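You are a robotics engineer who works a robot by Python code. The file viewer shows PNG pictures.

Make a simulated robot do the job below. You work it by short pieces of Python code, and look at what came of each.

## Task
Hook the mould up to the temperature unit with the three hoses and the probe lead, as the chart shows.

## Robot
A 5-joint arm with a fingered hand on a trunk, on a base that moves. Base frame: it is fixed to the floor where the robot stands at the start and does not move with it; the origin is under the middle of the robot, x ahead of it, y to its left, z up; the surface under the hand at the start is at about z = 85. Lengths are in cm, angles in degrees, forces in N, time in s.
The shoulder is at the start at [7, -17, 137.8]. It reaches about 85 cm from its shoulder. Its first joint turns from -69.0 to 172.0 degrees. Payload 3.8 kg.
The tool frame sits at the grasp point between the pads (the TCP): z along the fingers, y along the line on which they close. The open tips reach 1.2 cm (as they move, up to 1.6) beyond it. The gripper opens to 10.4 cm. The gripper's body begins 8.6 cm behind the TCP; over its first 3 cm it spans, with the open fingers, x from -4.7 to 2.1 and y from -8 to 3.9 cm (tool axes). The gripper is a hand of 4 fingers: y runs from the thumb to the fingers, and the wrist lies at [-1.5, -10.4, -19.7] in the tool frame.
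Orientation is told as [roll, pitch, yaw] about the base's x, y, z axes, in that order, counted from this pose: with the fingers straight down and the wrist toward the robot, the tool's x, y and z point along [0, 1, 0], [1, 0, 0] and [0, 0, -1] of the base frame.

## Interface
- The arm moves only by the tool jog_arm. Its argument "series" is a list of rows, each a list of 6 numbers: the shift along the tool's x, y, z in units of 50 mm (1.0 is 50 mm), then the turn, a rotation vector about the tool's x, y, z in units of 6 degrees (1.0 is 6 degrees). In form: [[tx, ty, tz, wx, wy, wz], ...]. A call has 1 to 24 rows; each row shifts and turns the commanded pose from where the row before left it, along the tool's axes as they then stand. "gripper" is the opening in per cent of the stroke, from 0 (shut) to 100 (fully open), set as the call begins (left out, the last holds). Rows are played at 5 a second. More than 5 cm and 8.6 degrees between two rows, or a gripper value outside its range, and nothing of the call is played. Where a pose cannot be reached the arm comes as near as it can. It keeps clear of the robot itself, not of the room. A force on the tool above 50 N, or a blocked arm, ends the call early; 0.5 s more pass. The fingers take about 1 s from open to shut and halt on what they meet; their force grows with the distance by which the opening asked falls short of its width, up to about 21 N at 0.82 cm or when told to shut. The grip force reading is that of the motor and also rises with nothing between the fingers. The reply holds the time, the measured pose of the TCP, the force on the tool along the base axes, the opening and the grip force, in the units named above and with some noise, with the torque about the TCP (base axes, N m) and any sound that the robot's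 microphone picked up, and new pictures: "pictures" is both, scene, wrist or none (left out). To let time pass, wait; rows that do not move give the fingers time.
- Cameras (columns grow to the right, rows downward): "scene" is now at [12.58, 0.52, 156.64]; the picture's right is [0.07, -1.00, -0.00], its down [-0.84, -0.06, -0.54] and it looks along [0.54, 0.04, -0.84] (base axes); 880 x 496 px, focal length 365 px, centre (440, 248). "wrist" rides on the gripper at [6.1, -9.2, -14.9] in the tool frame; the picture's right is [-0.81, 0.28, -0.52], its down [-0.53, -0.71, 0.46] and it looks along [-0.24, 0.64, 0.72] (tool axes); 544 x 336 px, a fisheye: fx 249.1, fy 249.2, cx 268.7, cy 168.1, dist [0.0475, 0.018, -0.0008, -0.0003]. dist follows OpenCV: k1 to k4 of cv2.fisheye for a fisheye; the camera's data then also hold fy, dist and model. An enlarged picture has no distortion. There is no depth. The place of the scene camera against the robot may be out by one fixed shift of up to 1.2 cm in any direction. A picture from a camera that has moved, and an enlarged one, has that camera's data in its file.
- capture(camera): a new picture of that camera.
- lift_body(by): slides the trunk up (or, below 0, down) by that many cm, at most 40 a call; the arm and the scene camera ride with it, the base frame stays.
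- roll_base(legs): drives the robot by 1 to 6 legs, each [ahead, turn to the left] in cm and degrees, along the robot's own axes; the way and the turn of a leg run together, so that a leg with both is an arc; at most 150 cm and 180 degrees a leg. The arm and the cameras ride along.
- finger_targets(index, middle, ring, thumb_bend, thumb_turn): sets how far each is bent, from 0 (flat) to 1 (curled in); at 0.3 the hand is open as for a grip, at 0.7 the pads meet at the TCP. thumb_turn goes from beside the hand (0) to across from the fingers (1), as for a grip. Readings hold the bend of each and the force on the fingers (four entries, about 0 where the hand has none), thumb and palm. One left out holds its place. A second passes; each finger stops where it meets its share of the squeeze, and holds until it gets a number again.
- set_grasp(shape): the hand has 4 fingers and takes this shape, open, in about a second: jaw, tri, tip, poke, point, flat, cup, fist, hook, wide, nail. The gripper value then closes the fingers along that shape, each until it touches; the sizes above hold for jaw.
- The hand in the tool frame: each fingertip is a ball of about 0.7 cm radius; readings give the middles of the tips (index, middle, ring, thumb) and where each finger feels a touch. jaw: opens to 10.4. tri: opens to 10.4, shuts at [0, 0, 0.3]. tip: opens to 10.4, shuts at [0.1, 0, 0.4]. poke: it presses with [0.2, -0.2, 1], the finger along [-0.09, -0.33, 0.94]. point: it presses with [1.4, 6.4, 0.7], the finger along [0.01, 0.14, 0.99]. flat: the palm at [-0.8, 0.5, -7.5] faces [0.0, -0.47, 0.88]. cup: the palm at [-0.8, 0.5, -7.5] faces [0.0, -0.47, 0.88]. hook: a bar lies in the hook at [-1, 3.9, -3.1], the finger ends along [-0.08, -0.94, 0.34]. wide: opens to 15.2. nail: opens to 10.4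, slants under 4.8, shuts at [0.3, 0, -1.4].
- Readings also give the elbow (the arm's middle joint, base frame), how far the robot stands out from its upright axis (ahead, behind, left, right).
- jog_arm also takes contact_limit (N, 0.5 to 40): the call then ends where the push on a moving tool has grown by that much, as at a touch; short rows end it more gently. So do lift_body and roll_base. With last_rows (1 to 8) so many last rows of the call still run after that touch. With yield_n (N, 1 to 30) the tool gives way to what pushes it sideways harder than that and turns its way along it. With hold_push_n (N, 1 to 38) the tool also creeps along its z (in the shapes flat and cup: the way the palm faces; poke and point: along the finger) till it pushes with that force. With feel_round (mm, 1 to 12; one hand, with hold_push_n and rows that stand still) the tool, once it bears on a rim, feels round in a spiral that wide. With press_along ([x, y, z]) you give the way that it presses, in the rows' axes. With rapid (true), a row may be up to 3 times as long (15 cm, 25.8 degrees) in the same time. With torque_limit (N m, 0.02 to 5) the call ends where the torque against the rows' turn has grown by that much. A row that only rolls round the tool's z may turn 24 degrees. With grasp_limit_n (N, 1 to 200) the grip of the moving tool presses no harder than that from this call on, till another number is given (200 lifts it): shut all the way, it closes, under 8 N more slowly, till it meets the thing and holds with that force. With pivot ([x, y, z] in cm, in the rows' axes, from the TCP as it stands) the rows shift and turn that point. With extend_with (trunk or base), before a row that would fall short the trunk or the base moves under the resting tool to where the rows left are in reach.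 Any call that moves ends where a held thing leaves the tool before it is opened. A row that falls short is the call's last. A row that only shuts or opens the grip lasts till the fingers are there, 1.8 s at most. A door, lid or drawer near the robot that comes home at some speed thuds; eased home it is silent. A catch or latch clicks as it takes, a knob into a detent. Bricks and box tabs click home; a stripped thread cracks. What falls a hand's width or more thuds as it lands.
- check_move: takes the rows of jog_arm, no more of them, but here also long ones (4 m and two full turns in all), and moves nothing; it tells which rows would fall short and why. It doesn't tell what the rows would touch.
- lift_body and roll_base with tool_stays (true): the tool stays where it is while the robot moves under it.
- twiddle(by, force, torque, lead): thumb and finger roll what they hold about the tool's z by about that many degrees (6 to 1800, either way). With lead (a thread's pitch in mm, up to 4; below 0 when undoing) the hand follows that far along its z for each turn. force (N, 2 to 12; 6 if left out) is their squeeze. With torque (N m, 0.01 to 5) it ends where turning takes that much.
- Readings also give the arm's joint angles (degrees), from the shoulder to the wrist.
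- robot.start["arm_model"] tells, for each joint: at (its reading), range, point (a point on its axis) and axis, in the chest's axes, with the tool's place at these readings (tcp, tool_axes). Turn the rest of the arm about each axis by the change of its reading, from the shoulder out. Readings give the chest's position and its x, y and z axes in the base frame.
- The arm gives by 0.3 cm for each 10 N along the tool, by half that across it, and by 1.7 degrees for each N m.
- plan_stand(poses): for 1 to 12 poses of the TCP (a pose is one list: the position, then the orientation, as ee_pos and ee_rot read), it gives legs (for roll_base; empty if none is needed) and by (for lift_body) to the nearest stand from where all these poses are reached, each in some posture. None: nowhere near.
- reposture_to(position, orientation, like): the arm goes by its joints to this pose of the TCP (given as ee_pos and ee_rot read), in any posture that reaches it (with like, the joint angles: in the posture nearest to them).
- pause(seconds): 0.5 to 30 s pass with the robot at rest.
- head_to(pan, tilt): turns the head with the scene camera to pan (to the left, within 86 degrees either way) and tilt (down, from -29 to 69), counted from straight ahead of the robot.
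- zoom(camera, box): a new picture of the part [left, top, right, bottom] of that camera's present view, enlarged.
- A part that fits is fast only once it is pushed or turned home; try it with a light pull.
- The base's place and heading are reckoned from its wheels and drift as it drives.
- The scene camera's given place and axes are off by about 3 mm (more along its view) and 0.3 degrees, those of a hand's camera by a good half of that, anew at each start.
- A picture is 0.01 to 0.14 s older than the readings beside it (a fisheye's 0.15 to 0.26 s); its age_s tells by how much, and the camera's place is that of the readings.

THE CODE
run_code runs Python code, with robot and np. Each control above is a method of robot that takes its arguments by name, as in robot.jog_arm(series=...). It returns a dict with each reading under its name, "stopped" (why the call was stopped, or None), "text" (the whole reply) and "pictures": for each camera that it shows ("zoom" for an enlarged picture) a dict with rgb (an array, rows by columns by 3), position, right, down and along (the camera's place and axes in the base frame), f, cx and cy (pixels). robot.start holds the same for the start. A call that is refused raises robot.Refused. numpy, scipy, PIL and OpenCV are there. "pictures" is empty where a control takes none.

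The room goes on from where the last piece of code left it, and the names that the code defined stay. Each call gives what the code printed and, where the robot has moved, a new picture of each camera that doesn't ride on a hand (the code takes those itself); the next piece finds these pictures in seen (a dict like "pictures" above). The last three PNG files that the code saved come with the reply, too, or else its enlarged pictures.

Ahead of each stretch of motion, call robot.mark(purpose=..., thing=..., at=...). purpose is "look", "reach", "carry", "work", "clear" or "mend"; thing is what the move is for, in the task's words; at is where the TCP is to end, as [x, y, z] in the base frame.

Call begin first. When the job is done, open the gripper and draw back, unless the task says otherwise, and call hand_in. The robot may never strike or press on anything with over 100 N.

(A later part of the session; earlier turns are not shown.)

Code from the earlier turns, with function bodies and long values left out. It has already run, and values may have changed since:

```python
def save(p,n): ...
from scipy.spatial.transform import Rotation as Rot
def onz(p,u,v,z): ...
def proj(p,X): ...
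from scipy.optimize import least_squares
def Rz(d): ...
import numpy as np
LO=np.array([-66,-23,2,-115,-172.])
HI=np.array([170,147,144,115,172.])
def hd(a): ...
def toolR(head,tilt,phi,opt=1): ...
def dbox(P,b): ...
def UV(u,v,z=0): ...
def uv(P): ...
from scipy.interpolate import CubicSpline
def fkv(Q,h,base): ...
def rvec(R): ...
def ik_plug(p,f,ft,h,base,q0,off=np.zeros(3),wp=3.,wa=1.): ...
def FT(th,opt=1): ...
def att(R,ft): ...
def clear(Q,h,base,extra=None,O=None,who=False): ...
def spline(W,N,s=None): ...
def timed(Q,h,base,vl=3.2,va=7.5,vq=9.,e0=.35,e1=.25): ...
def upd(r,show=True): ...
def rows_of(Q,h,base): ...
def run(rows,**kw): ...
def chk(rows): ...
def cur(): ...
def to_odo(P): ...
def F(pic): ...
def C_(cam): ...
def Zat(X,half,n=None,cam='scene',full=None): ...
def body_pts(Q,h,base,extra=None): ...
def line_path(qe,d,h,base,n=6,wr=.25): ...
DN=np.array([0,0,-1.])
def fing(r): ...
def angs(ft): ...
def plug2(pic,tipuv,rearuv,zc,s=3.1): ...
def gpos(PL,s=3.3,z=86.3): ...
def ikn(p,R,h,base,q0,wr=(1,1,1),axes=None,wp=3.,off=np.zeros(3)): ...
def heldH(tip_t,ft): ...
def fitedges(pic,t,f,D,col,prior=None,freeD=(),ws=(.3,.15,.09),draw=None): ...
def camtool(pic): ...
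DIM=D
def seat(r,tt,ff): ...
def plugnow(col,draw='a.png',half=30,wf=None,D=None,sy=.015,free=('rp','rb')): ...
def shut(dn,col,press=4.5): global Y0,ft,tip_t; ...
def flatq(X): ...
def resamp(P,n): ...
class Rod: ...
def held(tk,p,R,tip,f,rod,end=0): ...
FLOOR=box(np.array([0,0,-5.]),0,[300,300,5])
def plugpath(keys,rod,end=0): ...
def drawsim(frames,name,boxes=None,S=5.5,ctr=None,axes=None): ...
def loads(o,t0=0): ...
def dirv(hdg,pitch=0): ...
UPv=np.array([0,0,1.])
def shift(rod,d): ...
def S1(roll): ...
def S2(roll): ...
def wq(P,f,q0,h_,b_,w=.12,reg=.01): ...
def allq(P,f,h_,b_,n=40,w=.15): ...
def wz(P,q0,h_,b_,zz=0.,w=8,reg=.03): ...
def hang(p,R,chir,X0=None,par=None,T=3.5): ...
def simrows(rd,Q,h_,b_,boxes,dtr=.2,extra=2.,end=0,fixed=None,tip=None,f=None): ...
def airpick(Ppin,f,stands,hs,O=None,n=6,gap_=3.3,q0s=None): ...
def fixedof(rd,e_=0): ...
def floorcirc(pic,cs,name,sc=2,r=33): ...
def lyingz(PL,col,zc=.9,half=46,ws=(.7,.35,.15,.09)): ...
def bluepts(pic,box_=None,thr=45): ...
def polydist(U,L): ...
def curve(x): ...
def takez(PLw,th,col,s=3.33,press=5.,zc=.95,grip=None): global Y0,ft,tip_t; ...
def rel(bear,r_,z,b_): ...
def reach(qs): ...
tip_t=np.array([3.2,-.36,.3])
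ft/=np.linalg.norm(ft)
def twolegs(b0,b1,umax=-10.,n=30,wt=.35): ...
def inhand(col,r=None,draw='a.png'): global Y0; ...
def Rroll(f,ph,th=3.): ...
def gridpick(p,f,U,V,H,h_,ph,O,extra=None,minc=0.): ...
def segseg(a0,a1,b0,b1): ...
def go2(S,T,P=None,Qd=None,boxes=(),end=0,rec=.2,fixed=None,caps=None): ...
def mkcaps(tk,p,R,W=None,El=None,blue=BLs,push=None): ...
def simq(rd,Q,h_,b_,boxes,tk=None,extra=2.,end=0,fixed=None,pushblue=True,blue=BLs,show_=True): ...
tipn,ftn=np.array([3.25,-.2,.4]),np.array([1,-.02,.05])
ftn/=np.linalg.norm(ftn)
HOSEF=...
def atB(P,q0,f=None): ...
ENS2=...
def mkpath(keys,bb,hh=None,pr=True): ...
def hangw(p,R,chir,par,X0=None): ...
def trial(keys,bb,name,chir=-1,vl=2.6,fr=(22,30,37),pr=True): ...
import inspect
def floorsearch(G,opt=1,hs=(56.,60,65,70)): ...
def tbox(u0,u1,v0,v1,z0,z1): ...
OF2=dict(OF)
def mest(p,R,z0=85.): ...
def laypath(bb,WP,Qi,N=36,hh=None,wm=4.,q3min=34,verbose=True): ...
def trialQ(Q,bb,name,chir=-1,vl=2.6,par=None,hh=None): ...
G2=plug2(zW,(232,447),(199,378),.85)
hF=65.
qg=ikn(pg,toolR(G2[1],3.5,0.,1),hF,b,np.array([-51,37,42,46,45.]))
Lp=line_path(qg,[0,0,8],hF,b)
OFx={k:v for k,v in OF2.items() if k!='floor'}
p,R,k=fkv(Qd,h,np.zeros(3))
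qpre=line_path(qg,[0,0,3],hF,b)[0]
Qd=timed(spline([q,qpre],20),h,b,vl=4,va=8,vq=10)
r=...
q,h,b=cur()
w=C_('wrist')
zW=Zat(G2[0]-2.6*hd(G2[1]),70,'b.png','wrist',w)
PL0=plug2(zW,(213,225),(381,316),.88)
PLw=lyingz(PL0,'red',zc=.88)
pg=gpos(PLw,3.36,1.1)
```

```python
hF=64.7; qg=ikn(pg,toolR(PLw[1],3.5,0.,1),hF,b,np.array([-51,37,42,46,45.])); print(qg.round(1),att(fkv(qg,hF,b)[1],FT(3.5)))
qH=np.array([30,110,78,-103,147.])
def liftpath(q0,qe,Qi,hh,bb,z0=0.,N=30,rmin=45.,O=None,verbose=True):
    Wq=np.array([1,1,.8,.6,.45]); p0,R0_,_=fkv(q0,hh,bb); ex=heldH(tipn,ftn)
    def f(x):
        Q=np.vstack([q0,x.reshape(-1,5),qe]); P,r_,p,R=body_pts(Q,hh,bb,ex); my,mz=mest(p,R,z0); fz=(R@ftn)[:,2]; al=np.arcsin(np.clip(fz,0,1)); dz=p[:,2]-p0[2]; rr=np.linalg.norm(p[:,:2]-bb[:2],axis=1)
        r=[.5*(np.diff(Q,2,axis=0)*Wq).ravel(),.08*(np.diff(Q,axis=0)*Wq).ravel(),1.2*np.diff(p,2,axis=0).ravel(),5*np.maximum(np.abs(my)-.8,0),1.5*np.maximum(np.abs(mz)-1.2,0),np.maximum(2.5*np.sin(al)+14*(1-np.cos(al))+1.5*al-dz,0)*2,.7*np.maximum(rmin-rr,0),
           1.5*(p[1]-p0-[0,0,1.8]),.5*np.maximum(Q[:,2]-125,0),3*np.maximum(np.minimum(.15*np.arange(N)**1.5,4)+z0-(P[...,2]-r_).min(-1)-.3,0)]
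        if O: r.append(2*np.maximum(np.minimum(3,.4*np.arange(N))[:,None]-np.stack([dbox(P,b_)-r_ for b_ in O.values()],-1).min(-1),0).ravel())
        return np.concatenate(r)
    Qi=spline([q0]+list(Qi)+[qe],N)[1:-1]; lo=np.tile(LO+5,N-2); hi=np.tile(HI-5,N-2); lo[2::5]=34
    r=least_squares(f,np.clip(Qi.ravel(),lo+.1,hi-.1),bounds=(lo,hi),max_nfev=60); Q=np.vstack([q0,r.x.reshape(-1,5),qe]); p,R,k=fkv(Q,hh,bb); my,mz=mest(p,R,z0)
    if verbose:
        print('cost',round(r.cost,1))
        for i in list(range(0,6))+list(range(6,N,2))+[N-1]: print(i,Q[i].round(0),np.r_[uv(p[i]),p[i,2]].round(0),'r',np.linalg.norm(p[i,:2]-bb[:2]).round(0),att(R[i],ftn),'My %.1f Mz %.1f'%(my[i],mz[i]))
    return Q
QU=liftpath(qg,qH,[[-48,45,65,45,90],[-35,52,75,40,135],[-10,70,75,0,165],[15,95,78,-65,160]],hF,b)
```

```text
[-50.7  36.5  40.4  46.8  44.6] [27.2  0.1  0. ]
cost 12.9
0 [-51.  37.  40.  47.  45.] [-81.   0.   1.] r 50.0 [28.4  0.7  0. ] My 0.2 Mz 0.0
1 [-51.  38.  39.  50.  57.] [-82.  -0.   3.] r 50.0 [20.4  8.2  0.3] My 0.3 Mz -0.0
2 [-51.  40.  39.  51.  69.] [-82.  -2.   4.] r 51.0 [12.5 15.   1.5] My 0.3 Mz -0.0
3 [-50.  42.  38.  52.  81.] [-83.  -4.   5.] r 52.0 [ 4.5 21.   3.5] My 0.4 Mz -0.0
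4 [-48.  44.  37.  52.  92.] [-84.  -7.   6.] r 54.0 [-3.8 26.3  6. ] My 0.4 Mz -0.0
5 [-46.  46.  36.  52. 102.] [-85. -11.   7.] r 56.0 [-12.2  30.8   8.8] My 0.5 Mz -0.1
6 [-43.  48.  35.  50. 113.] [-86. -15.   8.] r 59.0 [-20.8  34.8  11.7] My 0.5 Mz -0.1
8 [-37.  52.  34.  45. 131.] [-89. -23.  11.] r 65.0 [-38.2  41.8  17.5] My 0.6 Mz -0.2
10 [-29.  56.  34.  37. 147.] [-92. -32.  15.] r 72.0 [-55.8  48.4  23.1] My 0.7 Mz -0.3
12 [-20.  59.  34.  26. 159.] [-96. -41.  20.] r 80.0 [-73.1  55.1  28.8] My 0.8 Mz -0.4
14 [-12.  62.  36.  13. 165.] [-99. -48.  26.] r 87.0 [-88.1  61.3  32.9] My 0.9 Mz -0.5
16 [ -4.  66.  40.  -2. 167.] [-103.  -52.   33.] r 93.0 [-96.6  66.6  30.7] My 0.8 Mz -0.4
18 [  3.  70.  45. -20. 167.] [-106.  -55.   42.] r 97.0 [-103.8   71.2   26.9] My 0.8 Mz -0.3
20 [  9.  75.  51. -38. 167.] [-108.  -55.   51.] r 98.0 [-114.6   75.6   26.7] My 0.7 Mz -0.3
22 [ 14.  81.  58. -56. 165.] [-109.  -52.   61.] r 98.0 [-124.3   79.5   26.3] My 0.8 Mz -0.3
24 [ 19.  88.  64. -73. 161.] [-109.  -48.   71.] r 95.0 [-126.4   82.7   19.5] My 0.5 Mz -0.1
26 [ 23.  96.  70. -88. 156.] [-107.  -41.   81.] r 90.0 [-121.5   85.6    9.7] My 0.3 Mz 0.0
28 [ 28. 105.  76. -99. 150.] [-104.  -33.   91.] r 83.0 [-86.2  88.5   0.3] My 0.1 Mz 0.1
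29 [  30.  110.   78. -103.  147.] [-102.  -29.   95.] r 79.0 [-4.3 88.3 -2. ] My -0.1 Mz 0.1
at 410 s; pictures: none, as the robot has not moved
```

```python
src_=inspect.getsource(liftpath).replace("1.5*(p[1]-p0-[0,0,1.8])","2*(p[1]-p0-[0,0,1.6]),.25*np.degrees(rvec(R0_.T@R[1])),.4*np.maximum(rr-80,0)").replace('def liftpath','def liftpath2'); exec(src_)
QU=liftpath2(qg,qH,[[-50,42,55,45,70],[-35,52,75,40,135],[-10,70,80,0,165],[15,95,82,-65,160]],hF,b,N=32)
def onfloor(pts,X0=None):
    """rod nodes from points along the hose, tip to tip"""
    pts=np.array(pts,float); core=pts[1:-1]; s_=np.r_[0,np.cumsum(np.linalg.norm(np.diff(core,axis=0),axis=1))]; D=CubicSpline(s_,core)(np.linspace(0,s_[-1],400)); s2=np.r_[0,np.cumsum(np.linalg.norm(np.diff(D,axis=0),axis=1))]
    C=np.stack([np.interp(np.linspace(0,s2[-1],23),s2,D[:,j]) for j in range(3)],1); un=lambda v:v/np.linalg.norm(v); print('length',s2[-1]+11.6)
    return np.vstack([C[0]+5.8*un(pts[0]-pts[1]),C,C[-1]+5.8*un(pts[-1]-pts[-2])])
zW0=zW
PX=[(232,447),(199,378),(178,328),(165,270),(161,205),(172,160),(205,122),(222,92),(240,87),(262,100),(284,145),(294,215),(293,290),(315,355),(336,428),(362,498)]
print('stored wrist zoom missing' if False else '')
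HW=np.array([UV(u,v,.6) for u,v in HOSEF[::-1]]); HW=(HW-HW[0])@Rz(PLw[1]-25.2).T+np.r_[PLw[0][:2],.6]; XG=onfloor(HW); XG[[0,1,-2,-1],2]=.9
rdF=Rod(XG,XG,ENS2); Qd=timed(QU,hF,b,vl=3.0,va=7.5,vq=9); print(len(Qd))
rd,o=simrows(rdF,Qd,hF,b,[FLOOR])
print([ (round(x[0],1),x[1][:,:,2].min(1).round(0).tolist()) for x in o[-1:]])
```

```text
cost 15.7
0 [-51.  37.  40.  47.  45.] [-81.   0.   1.] r 50.0 [28.4  0.7  0. ] My 0.2 Mz 0.0
1 [-53.  38.  43.  47.  49.] [-81.   0.   2.] r 50.0 [27.9  3.6  0.1] My 0.3 Mz 0.0
2 [-55.  40.  47.  47.  54.] [-81.  -1.   3.] r 50.0 [26.   7.5  0.1] My 0.3 Mz 0.0
3 [-55.  42.  50.  46.  61.] [-80.  -4.   4.] r 50.0 [23.  12.   0.3] My 0.4 Mz 0.0
4 [-55.  44.  53.  44.  69.] [-79.  -7.   5.] r 49.0 [19.1 17.1  0.7] My 0.4 Mz -0.0
5 [-54.  46.  56.  42.  78.] [-78. -10.   6.] r 49.0 [14.3 22.3  1.8] My 0.4 Mz -0.0
6 [-53.  48.  60.  39.  88.] [-77. -14.   7.] r 50.0 [ 8.6 27.7  3.4] My 0.5 Mz -0.0
8 [-48.  52.  67.  31. 107.] [-74. -23.   9.] r 52.0 [-5.5 37.7  9. ] My 0.5 Mz -0.1
10 [-42.  55.  74.  21. 126.] [-71. -33.  12.] r 56.0 [-23.2  46.   17.4] My 0.6 Mz -0.2
12 [-34.  57.  81.   7. 142.] [-69. -42.  17.] r 62.0 [-43.6  52.4  28. ] My 0.7 Mz -0.4
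14 [-26.  59.  88.  -8. 156.] [-68. -50.  23.] r 68.0 [-63.9  57.2  38.2] My 0.8 Mz -0.6
16 [-18.  61.  95. -25. 164.] [-68. -56.  31.] r 73.0 [-79.4  61.5  43.7] My 0.8 Mz -0.7
18 [-10.  65. 101. -43. 167.] [-70. -60.  39.] r 77.0 [-88.2  66.5  41.9] My 0.8 Mz -0.6
20 [ -2.  69. 106. -61. 167.] [-72. -61.  49.] r 79.0 [-92.8  72.   35.3] My 0.8 Mz -0.5
22 [  6.  75. 109. -78. 167.] [-77. -59.  58.] r 80.0 [-98.8  77.9  29.7] My 0.8 Mz -0.4
24 [ 12.  82. 108. -91. 165.] [-82. -56.  67.] r 80.0 [-96.2  83.2  16.2] My 0.5 Mz -0.1
26 [  18.   90.  104. -101.  161.] [-88. -50.  76.] r 80.0 [-71.6  86.5 -13.6] My 0.2 Mz 0.2
28 [  23.   98.   96. -106.  156.] [-94. -43.  84.] r 80.0 [-38.8  87.4 -33.1] My 0.0 Mz 0.2
30 [  28.  106.   84. -106.  150.] [-100.  -34.   92.] r 80.0 [-18.   88.1 -17. ] My -0.1 Mz 0.1
31 [  30.  110.   78. -103.  147.] [-102.  -29.   95.] r 79.0 [-4.3 88.3 -2. ] My -0.1 Mz 0.1

length 65.32773175324117
55
  pitch moment min/max [-0.3 -0.3 -0.2 -0.3 -0.3 -0.3] [1.1 0.9 1.2 1.  1.  1.1] last [-0.1 -0.1 -0.  -0.1 -0.1 -0.1] yaw max [0.9 0.8 1.2 1.  1.1 0.7]
  free plug [((-127, -6, 40), -71), ((-127, -5, 39), -51), ((-127, -7, 40), -76), ((-127, -6, 40), -77), ((-127, -7, 40), -91), ((-127, -6, 39), -56)]
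[(np.float64(12.8), [34.0, 34.0, 34.0, 34.0, 34.0, 33.0])]
at 410 s; pictures: none, as the robot has not moved
```

```python
def takeq(PLw,th,col,s=3.36,press=5.,zc=1.1,phi=0.):
    global tip_t,ft
    q,h,b=cur(); pe=gpos(PLw,s,zc); qg=ikn(pe,toolR(PLw[1],th,phi,1),h,b,q); pe,Re,_=fkv(qg,h,b); p0,R0_,_=fkv(q,h,b); z0=p0[2]-pe[2]; Q=[q]; dv=rvec(Re.T@R0_); print('qg',qg.round(0),att(Re,FT(th)),'z0',z0)
    for dz in [x for x in (2.9,2.2,1.5,1.0,.7,.45,.2,0) if x<z0-.2]:
        w=np.clip((dz-1.5)/max(z0-1.5,.1),0,1); Q.append(ikn(pe+np.r_[w*(p0-pe)[:2],dz],Re@Rot.from_rotvec(w*dv).as_matrix(),h,b,Q[-1],wr=(.25,)*3))
    r=run(rows_of(np.array(Q),h,b),contact_limit=3); fing(r)
    q,h,b=cur(); p,R,_=fkv(q,h,b); dn=[float(x) for x in R.T@DN]
    r=upd(robot.jog_arm(series=[[0]*6]*5,hold_push_n=press,press_along=dn)); fing(r)
    wf=C_('wrist'); z=Zat(PLw[0]-2.6*hd(PLw[1]),50,None,'wrist',wf); p,R=camtool(z); dc=p-fkv(*cur())[0]
    t_,f_,_=fitedges(z,PLw[0]+dc,hd(PLw[1]),DIM,col,prior=lambda t,f:[f[2]/.006],draw='b.png'); tip_t,ft=R.T@(t_-p),R.T@f_; print('plug in tool',tip_t,angs(ft),'z',t_[2],'att',att(R,ft)); seat(r,tip_t,ft)
    return dn
robot.mark(purpose='mend',thing='red hose (dropped on the floor)',at=to_odo(pg))
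q,h,b=cur(); r=upd(robot.lift_body(by=float(hF-h)))
dn=takeq(PLw,3.5,'red')
```

```text
t 411.3 stop None pos [-75.37, -29.83, 3.57] rot [7.7, 1.0, -59.2] F [-0.9, -0.1, -1.0] gap 3.04 gf 0.0 q [-56.9  40.9  48.4  46.3  49.5] base [-31.96  -4.9  -54.13] h 64.4
qg [-51.  37.  41.  47.  45.] [27.4  0.4  0.1] z0 2.5900949809118217
t 413.7 stop stopped in row 7: the force on the tool changed by as much as was asked; the commanded pose now lies on the row's line, as far along as the tool got pos [-75.67, -29.13, 1.3] rot [3.7, 0.0, -61.1] F [0.1, 0.5, 2.8] gap 3.07 gf 0.1 q [-51.3  36.8  40.9  47.1  44.7] base [-31.81  -4.84 -54.13] h 64.56
    ['touch: [-, [-1.38, 1.98, 1.13], -, -]', "joints allow a turn about the tool's z of: [0.0, 0.0]", "stopped in row 7: the force on the tool changed by as much as was asked; the commanded pose now lies on the row's line, as far along as the tool got"]
   tips [[0.79, 2.3, 0.33], [-0.91, 2.32, 0.33], [-2.47, -0.73, -5.45], [0.0, -2.4, 0.32]] ff [0.1, 3.3, 0.0, 0.1, 0.2, 0.0] bend [0.58, 0.59, 0.95, 0.58, 1.0]
t 414.8 stop None pos [-75.8, -29.22, 1.27] rot [3.8, -0.1, -61.1] F [0.4, 0.7, 5.6] gap 3.03 gf 0.1 q [-51.2  36.8  40.5  47.5  44.6] base [-31.8   -4.83 -54.13] h 64.56
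    ['mean force: [1.47, 0.71, 6.65]', 'touch: [-, [-1.33, 1.99, 1.25], -, -]', "joints allow a turn about the tool's z of: [0.0, 0.0]"]
   tips [[0.79, 2.3, 0.33], [-0.84, 2.23, 0.43], [-2.47, -0.73, -5.45], [0.0, -2.4, 0.32]] ff [0.0, 6.3, 0.0, 0.1, 0.0, 0.0] bend [0.58, 0.58, 0.95, 0.58, 1.0]
  edges {'sil': 40, 'band': 52, 'tip': 5} med res 0.004 cm sd depth 0.026
plug in tool [3.37 0.28 0.54] [3.8 0.5] z 0.8860301541928606 att [27.3  0.1 -0.1]
  seat: tip z minus axis z (index, middle, thumb) [-0.04  0.16  0.  ] distance [2.04 1.99 2.65] s [2.57 4.19 3.4 ]
at 415 s; pictures: scene, b.png
```

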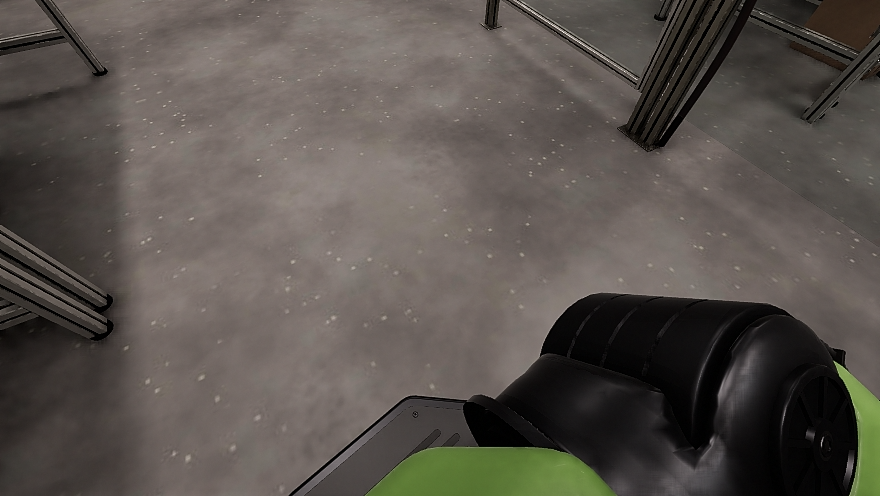

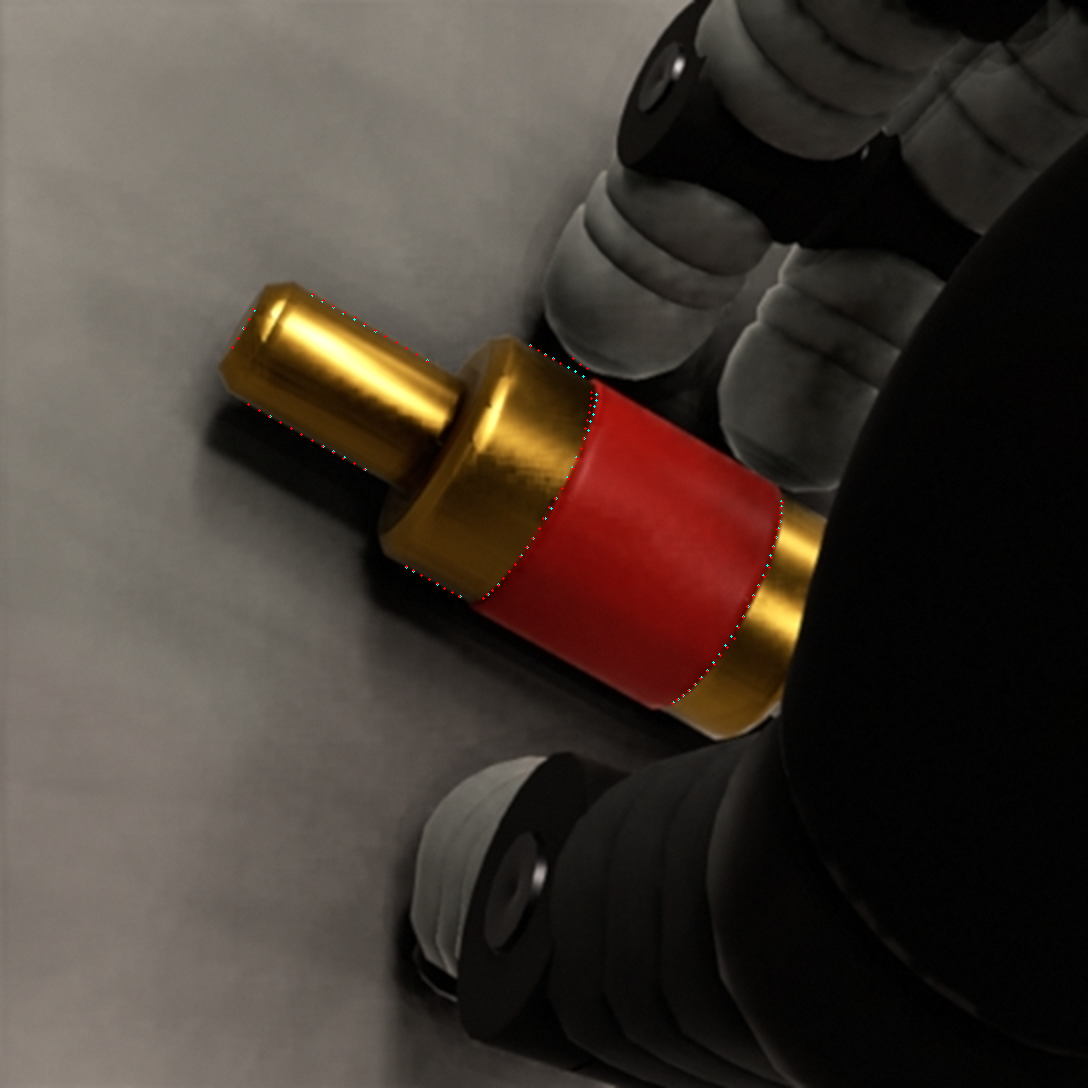

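```python
r=upd(robot.jog_arm(series=[[0]*6]*4,hold_push_n=11,press_along=dn)); fing(r)
r,tt,ff=shut(dn,'red',press=10)
```

```text
t 415.8 stop None pos [-75.78, -29.25, 1.22] rot [3.6, -0.2, -61.1] F [2.0, 3.1, 12.1] gap 3.07 gf 0.1 q [-50.9  36.6  40.2  47.6  44.4] base [-31.77  -4.81 -54.13] h 64.56
    ['mean force: [2.87, 2.1, 10.01]', 'touch: [-, [-1.29, 1.94, 1.12], -, [0.1, -2.75, 1.17]]', "joints allow a turn about the tool's z of: [0.0, 0.0]"]
   tips [[0.79, 2.3, 0.33], [-0.84, 2.23, 0.43], [-2.47, -0.73, -5.45], [0.0, -2.4, 0.32]] ff [0.0, 9.4, 0.0, 0.0, 2.5, 0.0] bend [0.58, 0.59, 0.95, 0.58, 1.0]
t 417.5 stop None pos [-75.75, -29.69, 1.32] rot [3.8, -0.7, -60.8] F [4.9, -4.7, 11.7] gap 1.39 gf 0.0 q [-50.8  36.9  40.3  48.   44.5] base [-31.77  -4.81 -54.11] h 64.56
    ['mean force: [3.08, -2.78, 11.25]', 'touch: [[0.87, 0.65, 0.4], [-1.19, 1.51, 1.31], -, [-0.08, -1.08, 0.29]]', "joints allow a turn about the tool's z of: [0.0, 0.0]"]
   tips [[0.9, 1.23, 0.42], [-0.85, 1.64, 0.53], [-2.47, -0.73, -5.45], [-0.03, -1.71, 0.33]] ff [1.0, 12.4, 0.1, 0.0, 1.0, 0.0] bend [0.65, 0.62, 0.95, 0.64, 1.0]
Traceback (most recent call last):
  File "code143", line 9, in plugnow
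    t,f,D2=fitedges(z,p+R@tip_t,R@ft,D or DIM,col,prior=pr,freeD=free,draw=draw); tt=R.T@(t-p); ff=R.T@f; print('  in hand',tt,angs(ff),'was',tip_t,angs(ft),{k:round(float(D2[k]),3) for k in free}); return tt,ff,t,f
           ~~~~~~~~^^^^^^^^^^^^^^^^^^^^^^^^^^^^^^^^^^^^^^^^^^^^^^^^^^^^^^^^^^^^^
  File "code97", line 38, in fitedges
    s=least_squares(res,np.zeros(5+len(freeD)),loss='cauchy'); t,f,D=un(s.x)
  File "code97", line 35, in res
    tt,ff,DD=un(x); C=curves(tt,ff,P['position'],DD); X=np.array([C[i][0] for i in idx]); N=np.array([C[i][1] for i in idx]); a=proj(P,X); d=proj(P,X+.05*N)-a; d/=np.linalg.norm(d,axis=1)[:,None]
                                                                                                                                ~~~~^^^^^
  File "code4", line 18, in proj
    X=np.atleast_2d(X)-np.array(p['position']); c=np.stack([X@p['right'],X@p['down'],X@p['along']],1)
      ~~~~~~~~~~~~~~~~^~~~~~~~~~~~~~~~~~~~~~~~
ValueError: operands could not be broadcast together with shapes (1,0) (3,)
at 418 s; pictures: scene, 929_zoom.png
```

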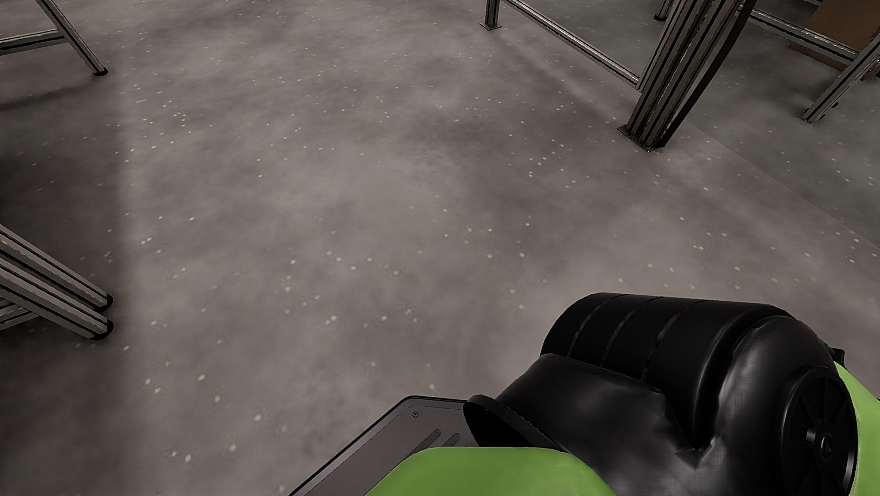

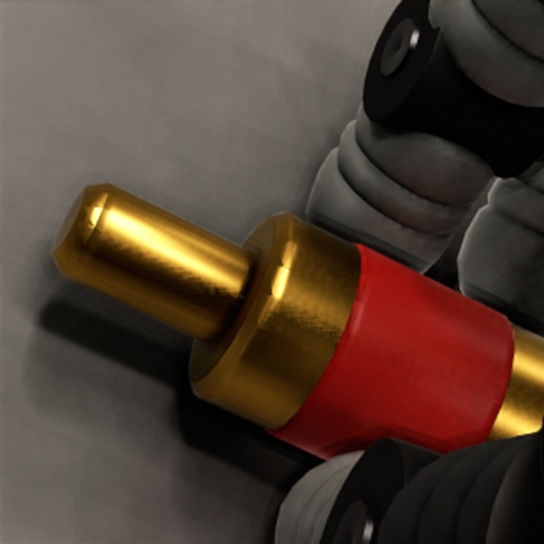

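```python
r=upd(robot.jog_arm(series=[[0]*6]*7,gripper=0,grasp_limit_n=200,hold_push_n=4,press_along=dn)); fing(r)
T=np.array(r['fingertips']); tip_t=np.array([3.37,(T[3,1]+1.38+T[:2,1].mean()-1.29)/2,.56])
tt,ff,_,_=plugnow('red',sy=None,free=()); seat(r,tt,ff)
```

```text
t 418.4 stop None pos [-75.74, -29.72, 1.47] rot [3.8, -0.4, -60.9] F [2.4, -7.4, 10.2] gap 1.11 gf 10.4 q [-51.1  37.2  40.7  47.8  44.8] base [-31.78  -4.81 -54.13] h 64.56
    ['mean force: [4.63, -4.95, 11.17]', 'touch: [[0.87, 0.66, 0.4], [-1.17, 1.23, 1.44], -, [0.0, -1.06, 0.28]]', 'out of reach, approached as far as the arm can: row 2 (row 2: the arm is stretched; short by 0.0 cm and 0.0 degrees)', "joints allow a turn about the tool's z of: [0.0, 0.0]"]
   tips [[0.9, 1.23, 0.42], [-0.78, 1.29, 0.64], [-2.47, -0.73, -5.45], [-0.04, -1.83, 0.39]] ff [0.8, 11.0, 0.0, 0.0, 1.2, 0.0] bend [0.65, 0.63, 0.95, 0.64, 1.0]
  edges {'sil': 39, 'band': 42, 'tip': 2} med res 0.005 cm sd depth 0.035
  in hand [ 3.41 -0.32  0.55] [ 2.9 -4.4] was [ 3.37 -0.24  0.56] [3.8 0.5] {}
  seat: tip z minus axis z (index, middle, thumb) [0.   0.31 0.01] distance [1.35 1.32 1.77] s [2.62 4.29 3.32]
at 418 s; pictures: scene, a.png
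```

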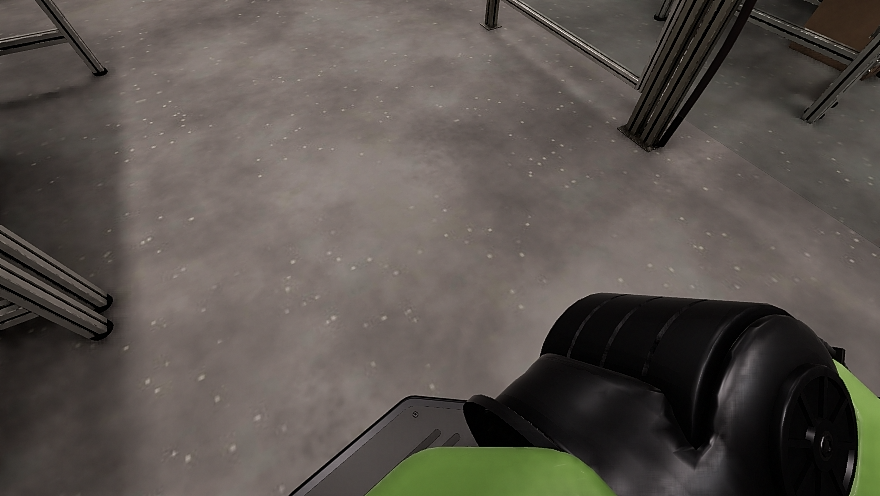

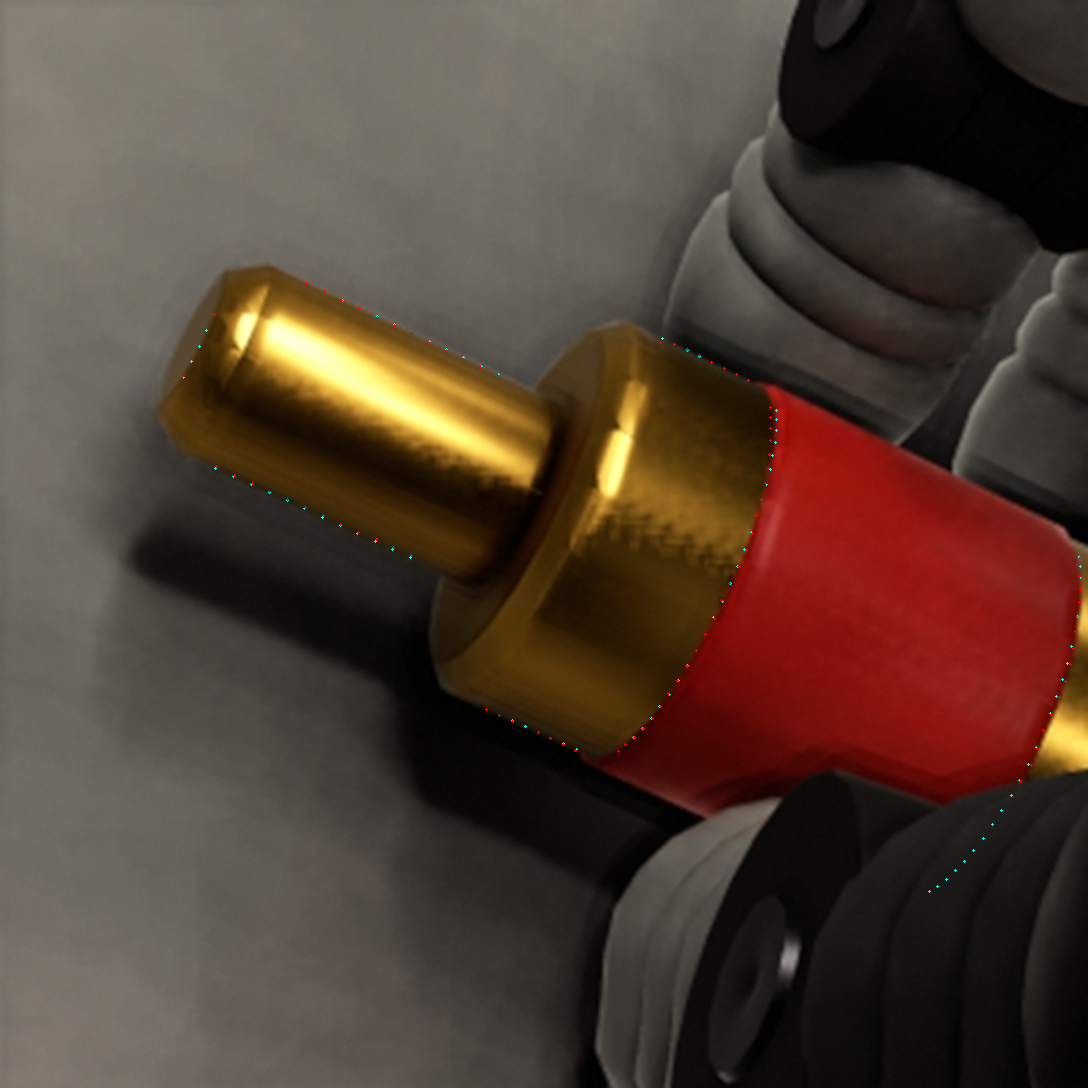

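```python
q,h,b=cur(); p,R,_=fkv(q,h,b); up=R.T@UPv
r=upd(robot.jog_arm(series=[[float(x) for x in up*.2/5]+[0,0,0]]*2+[[0]*6]*6,gripper=0)); fing(r)
T=np.array(r['fingertips']); tip_t=np.array([3.4,(T[3,1]+1.38+T[:2,1].mean()-1.29)/2,.55])
tt,ff,_,_=plugnow('red',sy=None,free=()); seat(r,tt,ff)
```

```text
t 419.3 stop None pos [-75.77, -29.25, 1.45] rot [4.2, 0.3, -61.0] F [0.4, -0.3, -0.5] gap 0.84 gf 18.7 q [-52.   37.3  41.7  47.   45.3] base [-31.83  -4.85 -54.14] h 64.55
    ['out of reach, approached as far as the arm can: row 2 (row 2: the arm is stretched; short by 0.4 cm and 0.0 degrees)', "joints allow a turn about the tool's z of: [0.0, 0.0]"]
   tips [[0.88, 0.56, 0.18], [-0.91, 0.19, 0.09], [-2.54, -0.73, -6.26], [0.12, -0.08, -0.21]] ff [0.2, 0.0, 0.0, 0.1, 0.0, 0.0] bend [0.71, 0.72, 1.0, 0.76, 1.0]
Traceback (most recent call last):
  File "code143", line 9, in plugnow
    t,f,D2=fitedges(z,p+R@tip_t,R@ft,D or DIM,col,prior=pr,freeD=free,draw=draw); tt=R.T@(t-p); ff=R.T@f; print('  in hand',tt,angs(ff),'was',tip_t,angs(ft),{k:round(float(D2[k]),3) for k in free}); return tt,ff,t,f
           ~~~~~~~~^^^^^^^^^^^^^^^^^^^^^^^^^^^^^^^^^^^^^^^^^^^^^^^^^^^^^^^^^^^^^
  File "code97", line 38, in fitedges
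    s=least_squares(res,np.zeros(5+len(freeD)),loss='cauchy'); t,f,D=un(s.x)
  File "code97", line 35, in res
    tt,ff,DD=un(x); C=curves(tt,ff,P['position'],DD); X=np.array([C[i][0] for i in idx]); N=np.array([C[i][1] for i in idx]); a=proj(P,X); d=proj(P,X+.05*N)-a; d/=np.linalg.norm(d,axis=1)[:,None]
                                                                                                                                ~~~~^^^^^
  File "code4", line 18, in proj
    X=np.atleast_2d(X)-np.array(p['position']); c=np.stack([X@p['right'],X@p['down'],X@p['along']],1)
      ~~~~~~~~~~~~~~~~^~~~~~~~~~~~~~~~~~~~~~~~
ValueError: operands could not be broadcast together with shapes (1,0) (3,)
at 420 s; pictures: scene, 937_zoom.png
```

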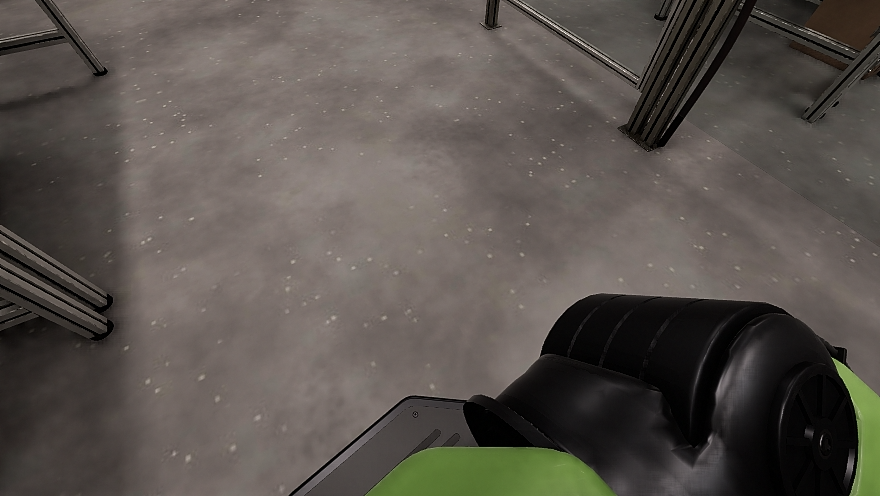

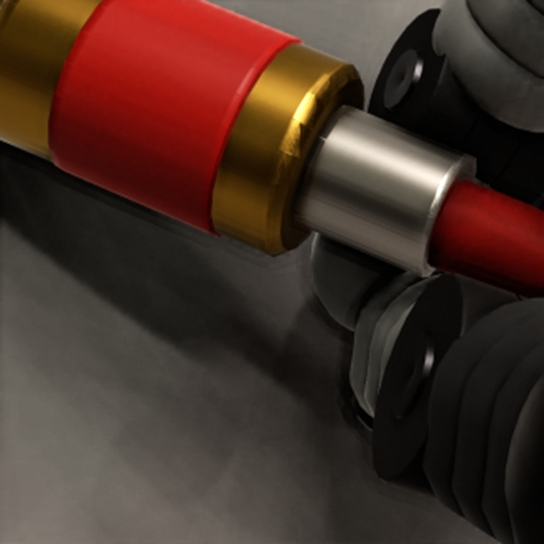

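```python
r=upd(robot.pause(seconds=.5)); fing(r); w=C_('wrist'); save(w,'w.png'); q,h,b=cur(); p,R,_=fkv(q,h,b); z=Zat(p+R@[2,0,0],80,'b.png','wrist',w)
```

```text
t 421.5 stop None pos [-75.76, -29.26, 1.41] rot [4.1, 0.2, -61.0] F [0.1, 0.7, 0.4] gap 0.0 gf 10.9 q [-51.9  37.2  41.6  47.   45.2] base [-31.83  -4.85 -54.13] h 64.56
    ['mean force: [0.16, 0.49, 0.04]', 'touch: [[0.96, 0.7, -0.29], -, -, -]']
   tips [[0.89, 0.82, 0.43], [-0.87, -0.43, 0.28], [-2.53, -0.54, -6.39], [0.28, 0.13, 0.16]] ff [3.3, 0.0, 0.0, 0.0, 0.1, 0.0] bend [0.69, 0.73, 1.0, 0.7, 1.0]
at 421 s; pictures: scene, w.png, b.png
```

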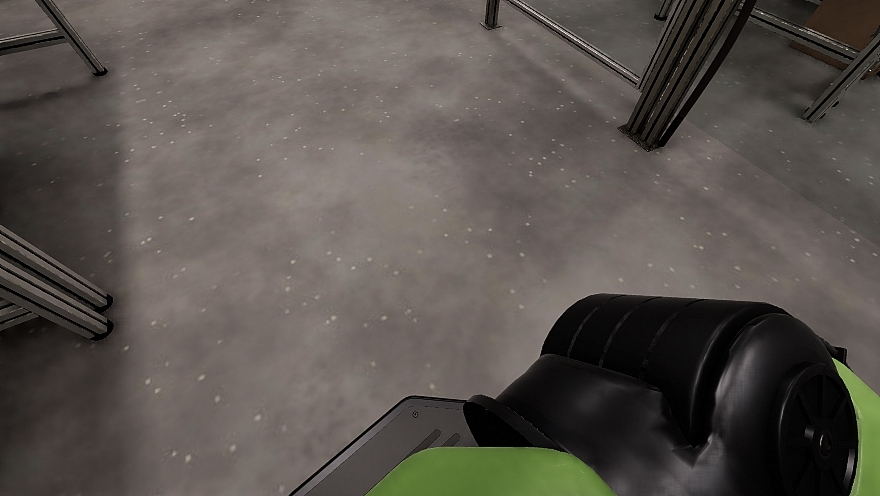

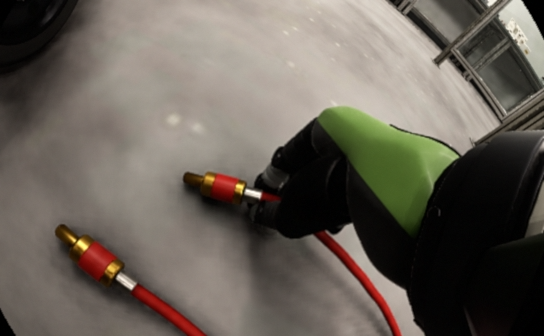

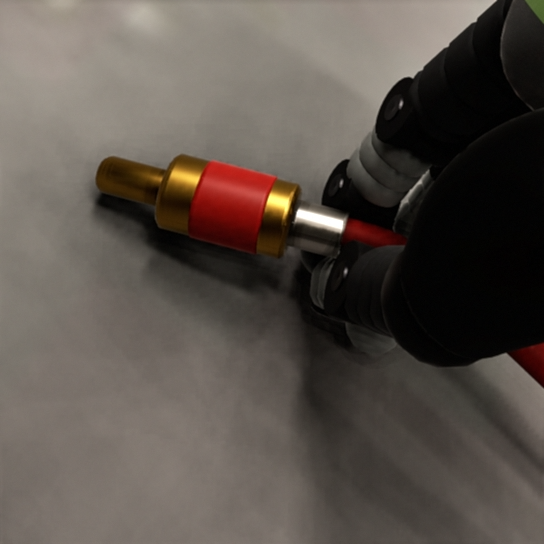

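```python
q,h,b=cur(); p,R,_=fkv(q,h,b); a_=onz(F(z),98,172,.6); c_=onz(F(z),345,230,1.9); print(a_,c_,np.linalg.norm(a_-c_)); hg=np.degrees(np.arctan2(*(a_-c_)[1::-1])); print(hg)
tipG=np.r_[a_[:2],.88]; pg=gpos((tipG,hg),3.36,1.1)
for h_ in (63,64,64.5,65,66,67): 
    qq=ik_plug(pg,hd(hg),FT(1.5),h_,b,q); print(h_,qq.round(0),att(fkv(qq,h_,b)[1],FT(1.5)),'|',[(x.round(0),att(fkv(x,h_,b)[1],FT(1.5))) for x in [ikn(pg,toolR(hg,1.5,0.,1),h_,b,qq)]])
```

```text
[-70.49 -24.66   0.6 ] [-75.04 -28.31   1.9 ] 5.9721383443824765
38.72924067890418
63 [-46.  33.  29.  69.  31.] [ 38.7   0.  -13.6] | [(array([-59.,  39.,  56.,  41.,  36.]), array([39.1,  0.6,  0.1]))]
64 [-53.  35.  46.  50.  33.] [38.6 -0.2 -4.9] | [(array([-57.,  37.,  54.,  41.,  35.]), array([38.5, -0.4, -0.1]))]
64.5 [-53.  35.  45.  50.  33.] [38.3 -0.6 -4.8] | [(array([-56.,  37.,  53.,  41.,  34.]), array([38.1, -0.9, -0.2]))]
65 [-52.  34.  45.  50.  32.] [37.9 -1.1 -4.7] | [(array([-56.,  36.,  52.,  41.,  34.]), array([37.8, -1.4, -0.2]))]
66 [-51.  34.  43.  49.  31.] [37.2 -2.  -4.3] | [(array([-54.,  35.,  50.,  41.,  32.]), array([37.2, -2.3, -0.4]))]
67 [-49.  33.  42.  48.  30.] [36.5 -3.  -3.9] | [(array([-52.,  34.,  48.,  41.,  31.]), array([36.5, -3.3, -0.5]))]
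at 421 s; pictures: none, as the robot has not moved
```

```python
robot.mark(purpose='mend',thing='red hose plug (slid out of the pinch)',at=to_odo(pg))
qv=ikn(pg+[0,0,2.8],toolR(36,1.5,0.,1),h,b,q,wr=(.25,)*3); q1=ikn(p+[0,0,1.2],R,h,b,q,wr=(.25,)*3); q2=ikn(p+[.6,.5,2.3],R,h,b,q1,wr=(.25,)*3); Q=np.array([q,q1,q2,(q2+qv)/2,qv]); print(Q.round(0))
r=run([[0]*6]*4+rows_of(Q,h,b)+[[0]*6]*2,gripper=30); fing(r)
w=C_('wrist'); z=Zat(tipG-2.6*hd(hg),70,'b.png','wrist',w)
```

```text
[[-52.  37.  42.  47.  45.]
 [-54.  39.  44.  47.  47.]
 [-58.  40.  48.  47.  48.]
 [-59.  40.  53.  44.  44.]
 [-61.  41.  58.  41.  41.]]
t 424.6 stop None pos [-72.57, -28.34, 3.9] rot [5.1, 0.6, -50.4] F [0.1, 0.0, -0.4] gap 2.99 gf 0.0 q [-61.2  40.9  58.1  41.5  40.6] base [-31.83  -4.85 -54.13] h 64.56
    ['mean force: [-0.03, 0.06, 0.29]', "joints allow a turn about the tool's z of: [0.0, 0.0]"]
   tips [[0.96, 2.22, 0.46], [-0.87, 2.34, 0.37], [-2.55, -0.65, -5.65], [0.07, -2.33, 0.28]] ff [0.0, 0.0, 0.0, 0.0, 0.0, 0.0] bend [0.58, 0.58, 0.95, 0.58, 1.0]
at 425 s; pictures: scene, b.png
```

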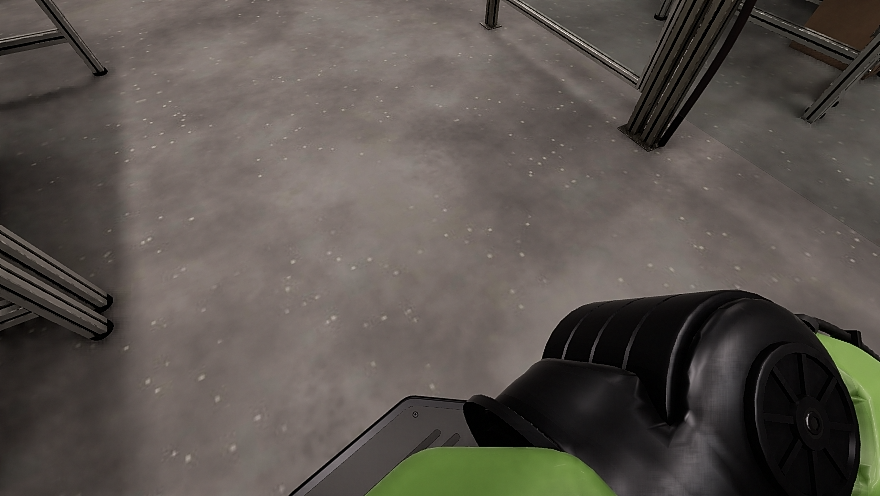

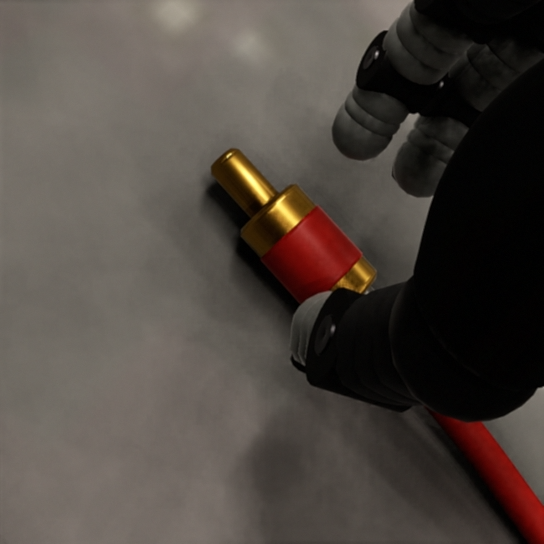

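```python
a_=onz(F(z),221,157,.88); c_=onz(F(z),350,292,.88); hg=np.degrees(np.arctan2(*(a_-c_)[1::-1])); print(a_,hg,np.linalg.norm(a_-c_))
PLw=lyingz((a_,hg),'red',zc=.88); pg=gpos(PLw,3.36,1.1); q,h,b=cur()
for h_ in (63,64,64.5,65,66,67): 
    qq=ik_plug(pg,hd(PLw[1]),FT(1.5),h_,b,q); print(h_,qq.round(0),att(fkv(qq,h_,b)[1],FT(1.5)),'|',[(x.round(0),att(fkv(x,h_,b)[1],FT(1.5))) for x in [ikn(pg,toolR(PLw[1],1.5,0.,1),h_,b,qq)]])
```

```text
[-69.82 -25.81   0.88] 18.075483141491592 4.449879683907788
  edges {'sil': 40, 'band': 43, 'tip': 0} med res 0.005 cm sd depth 0.051
plug [-69.88 -25.85   0.83] 16.5 0.003 cam-fk [ 0.01  0.12 -0.12] in tool [2.92 1.41 3.17]
63 [-64.  43.  73.  10.  61.] [16.7  0.6 15.7] | [(array([-56.,  38.,  53.,  36.,  54.]), array([20.7,  7.1,  4.5]))]
64 [-63.  42.  73.   9.  60.] [16.5  0.  15.7] | [(array([-54.,  37.,  51.,  37.,  53.]), array([20.3,  6.3,  3.9]))]
64.5 [-62.  41.  71.  10.  58.] [16.5  0.  14.9] | [(array([-53.,  36.,  50.,  37.,  52.]), array([20.1,  5.9,  3.5]))]
65 [-61.  40.  69.  12.  57.] [16.5  0.  14.2] | [(array([-52.,  35.,  48.,  37.,  51.]), array([19.9,  5.5,  3.2]))]
66 [-58.  38.  66.  14.  55.] [16.5  0.  12.7] | [(array([-50.,  34.,  46.,  38.,  50.]), array([19.5,  4.8,  2.6]))]
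67 [-56.  36.  62.  17.  53.] [16.5  0.  11.2] | [(array([-48.,  33.,  42.,  39.,  49.]), array([19.,  4.,  2.]))]
at 425 s; pictures: a.png
```

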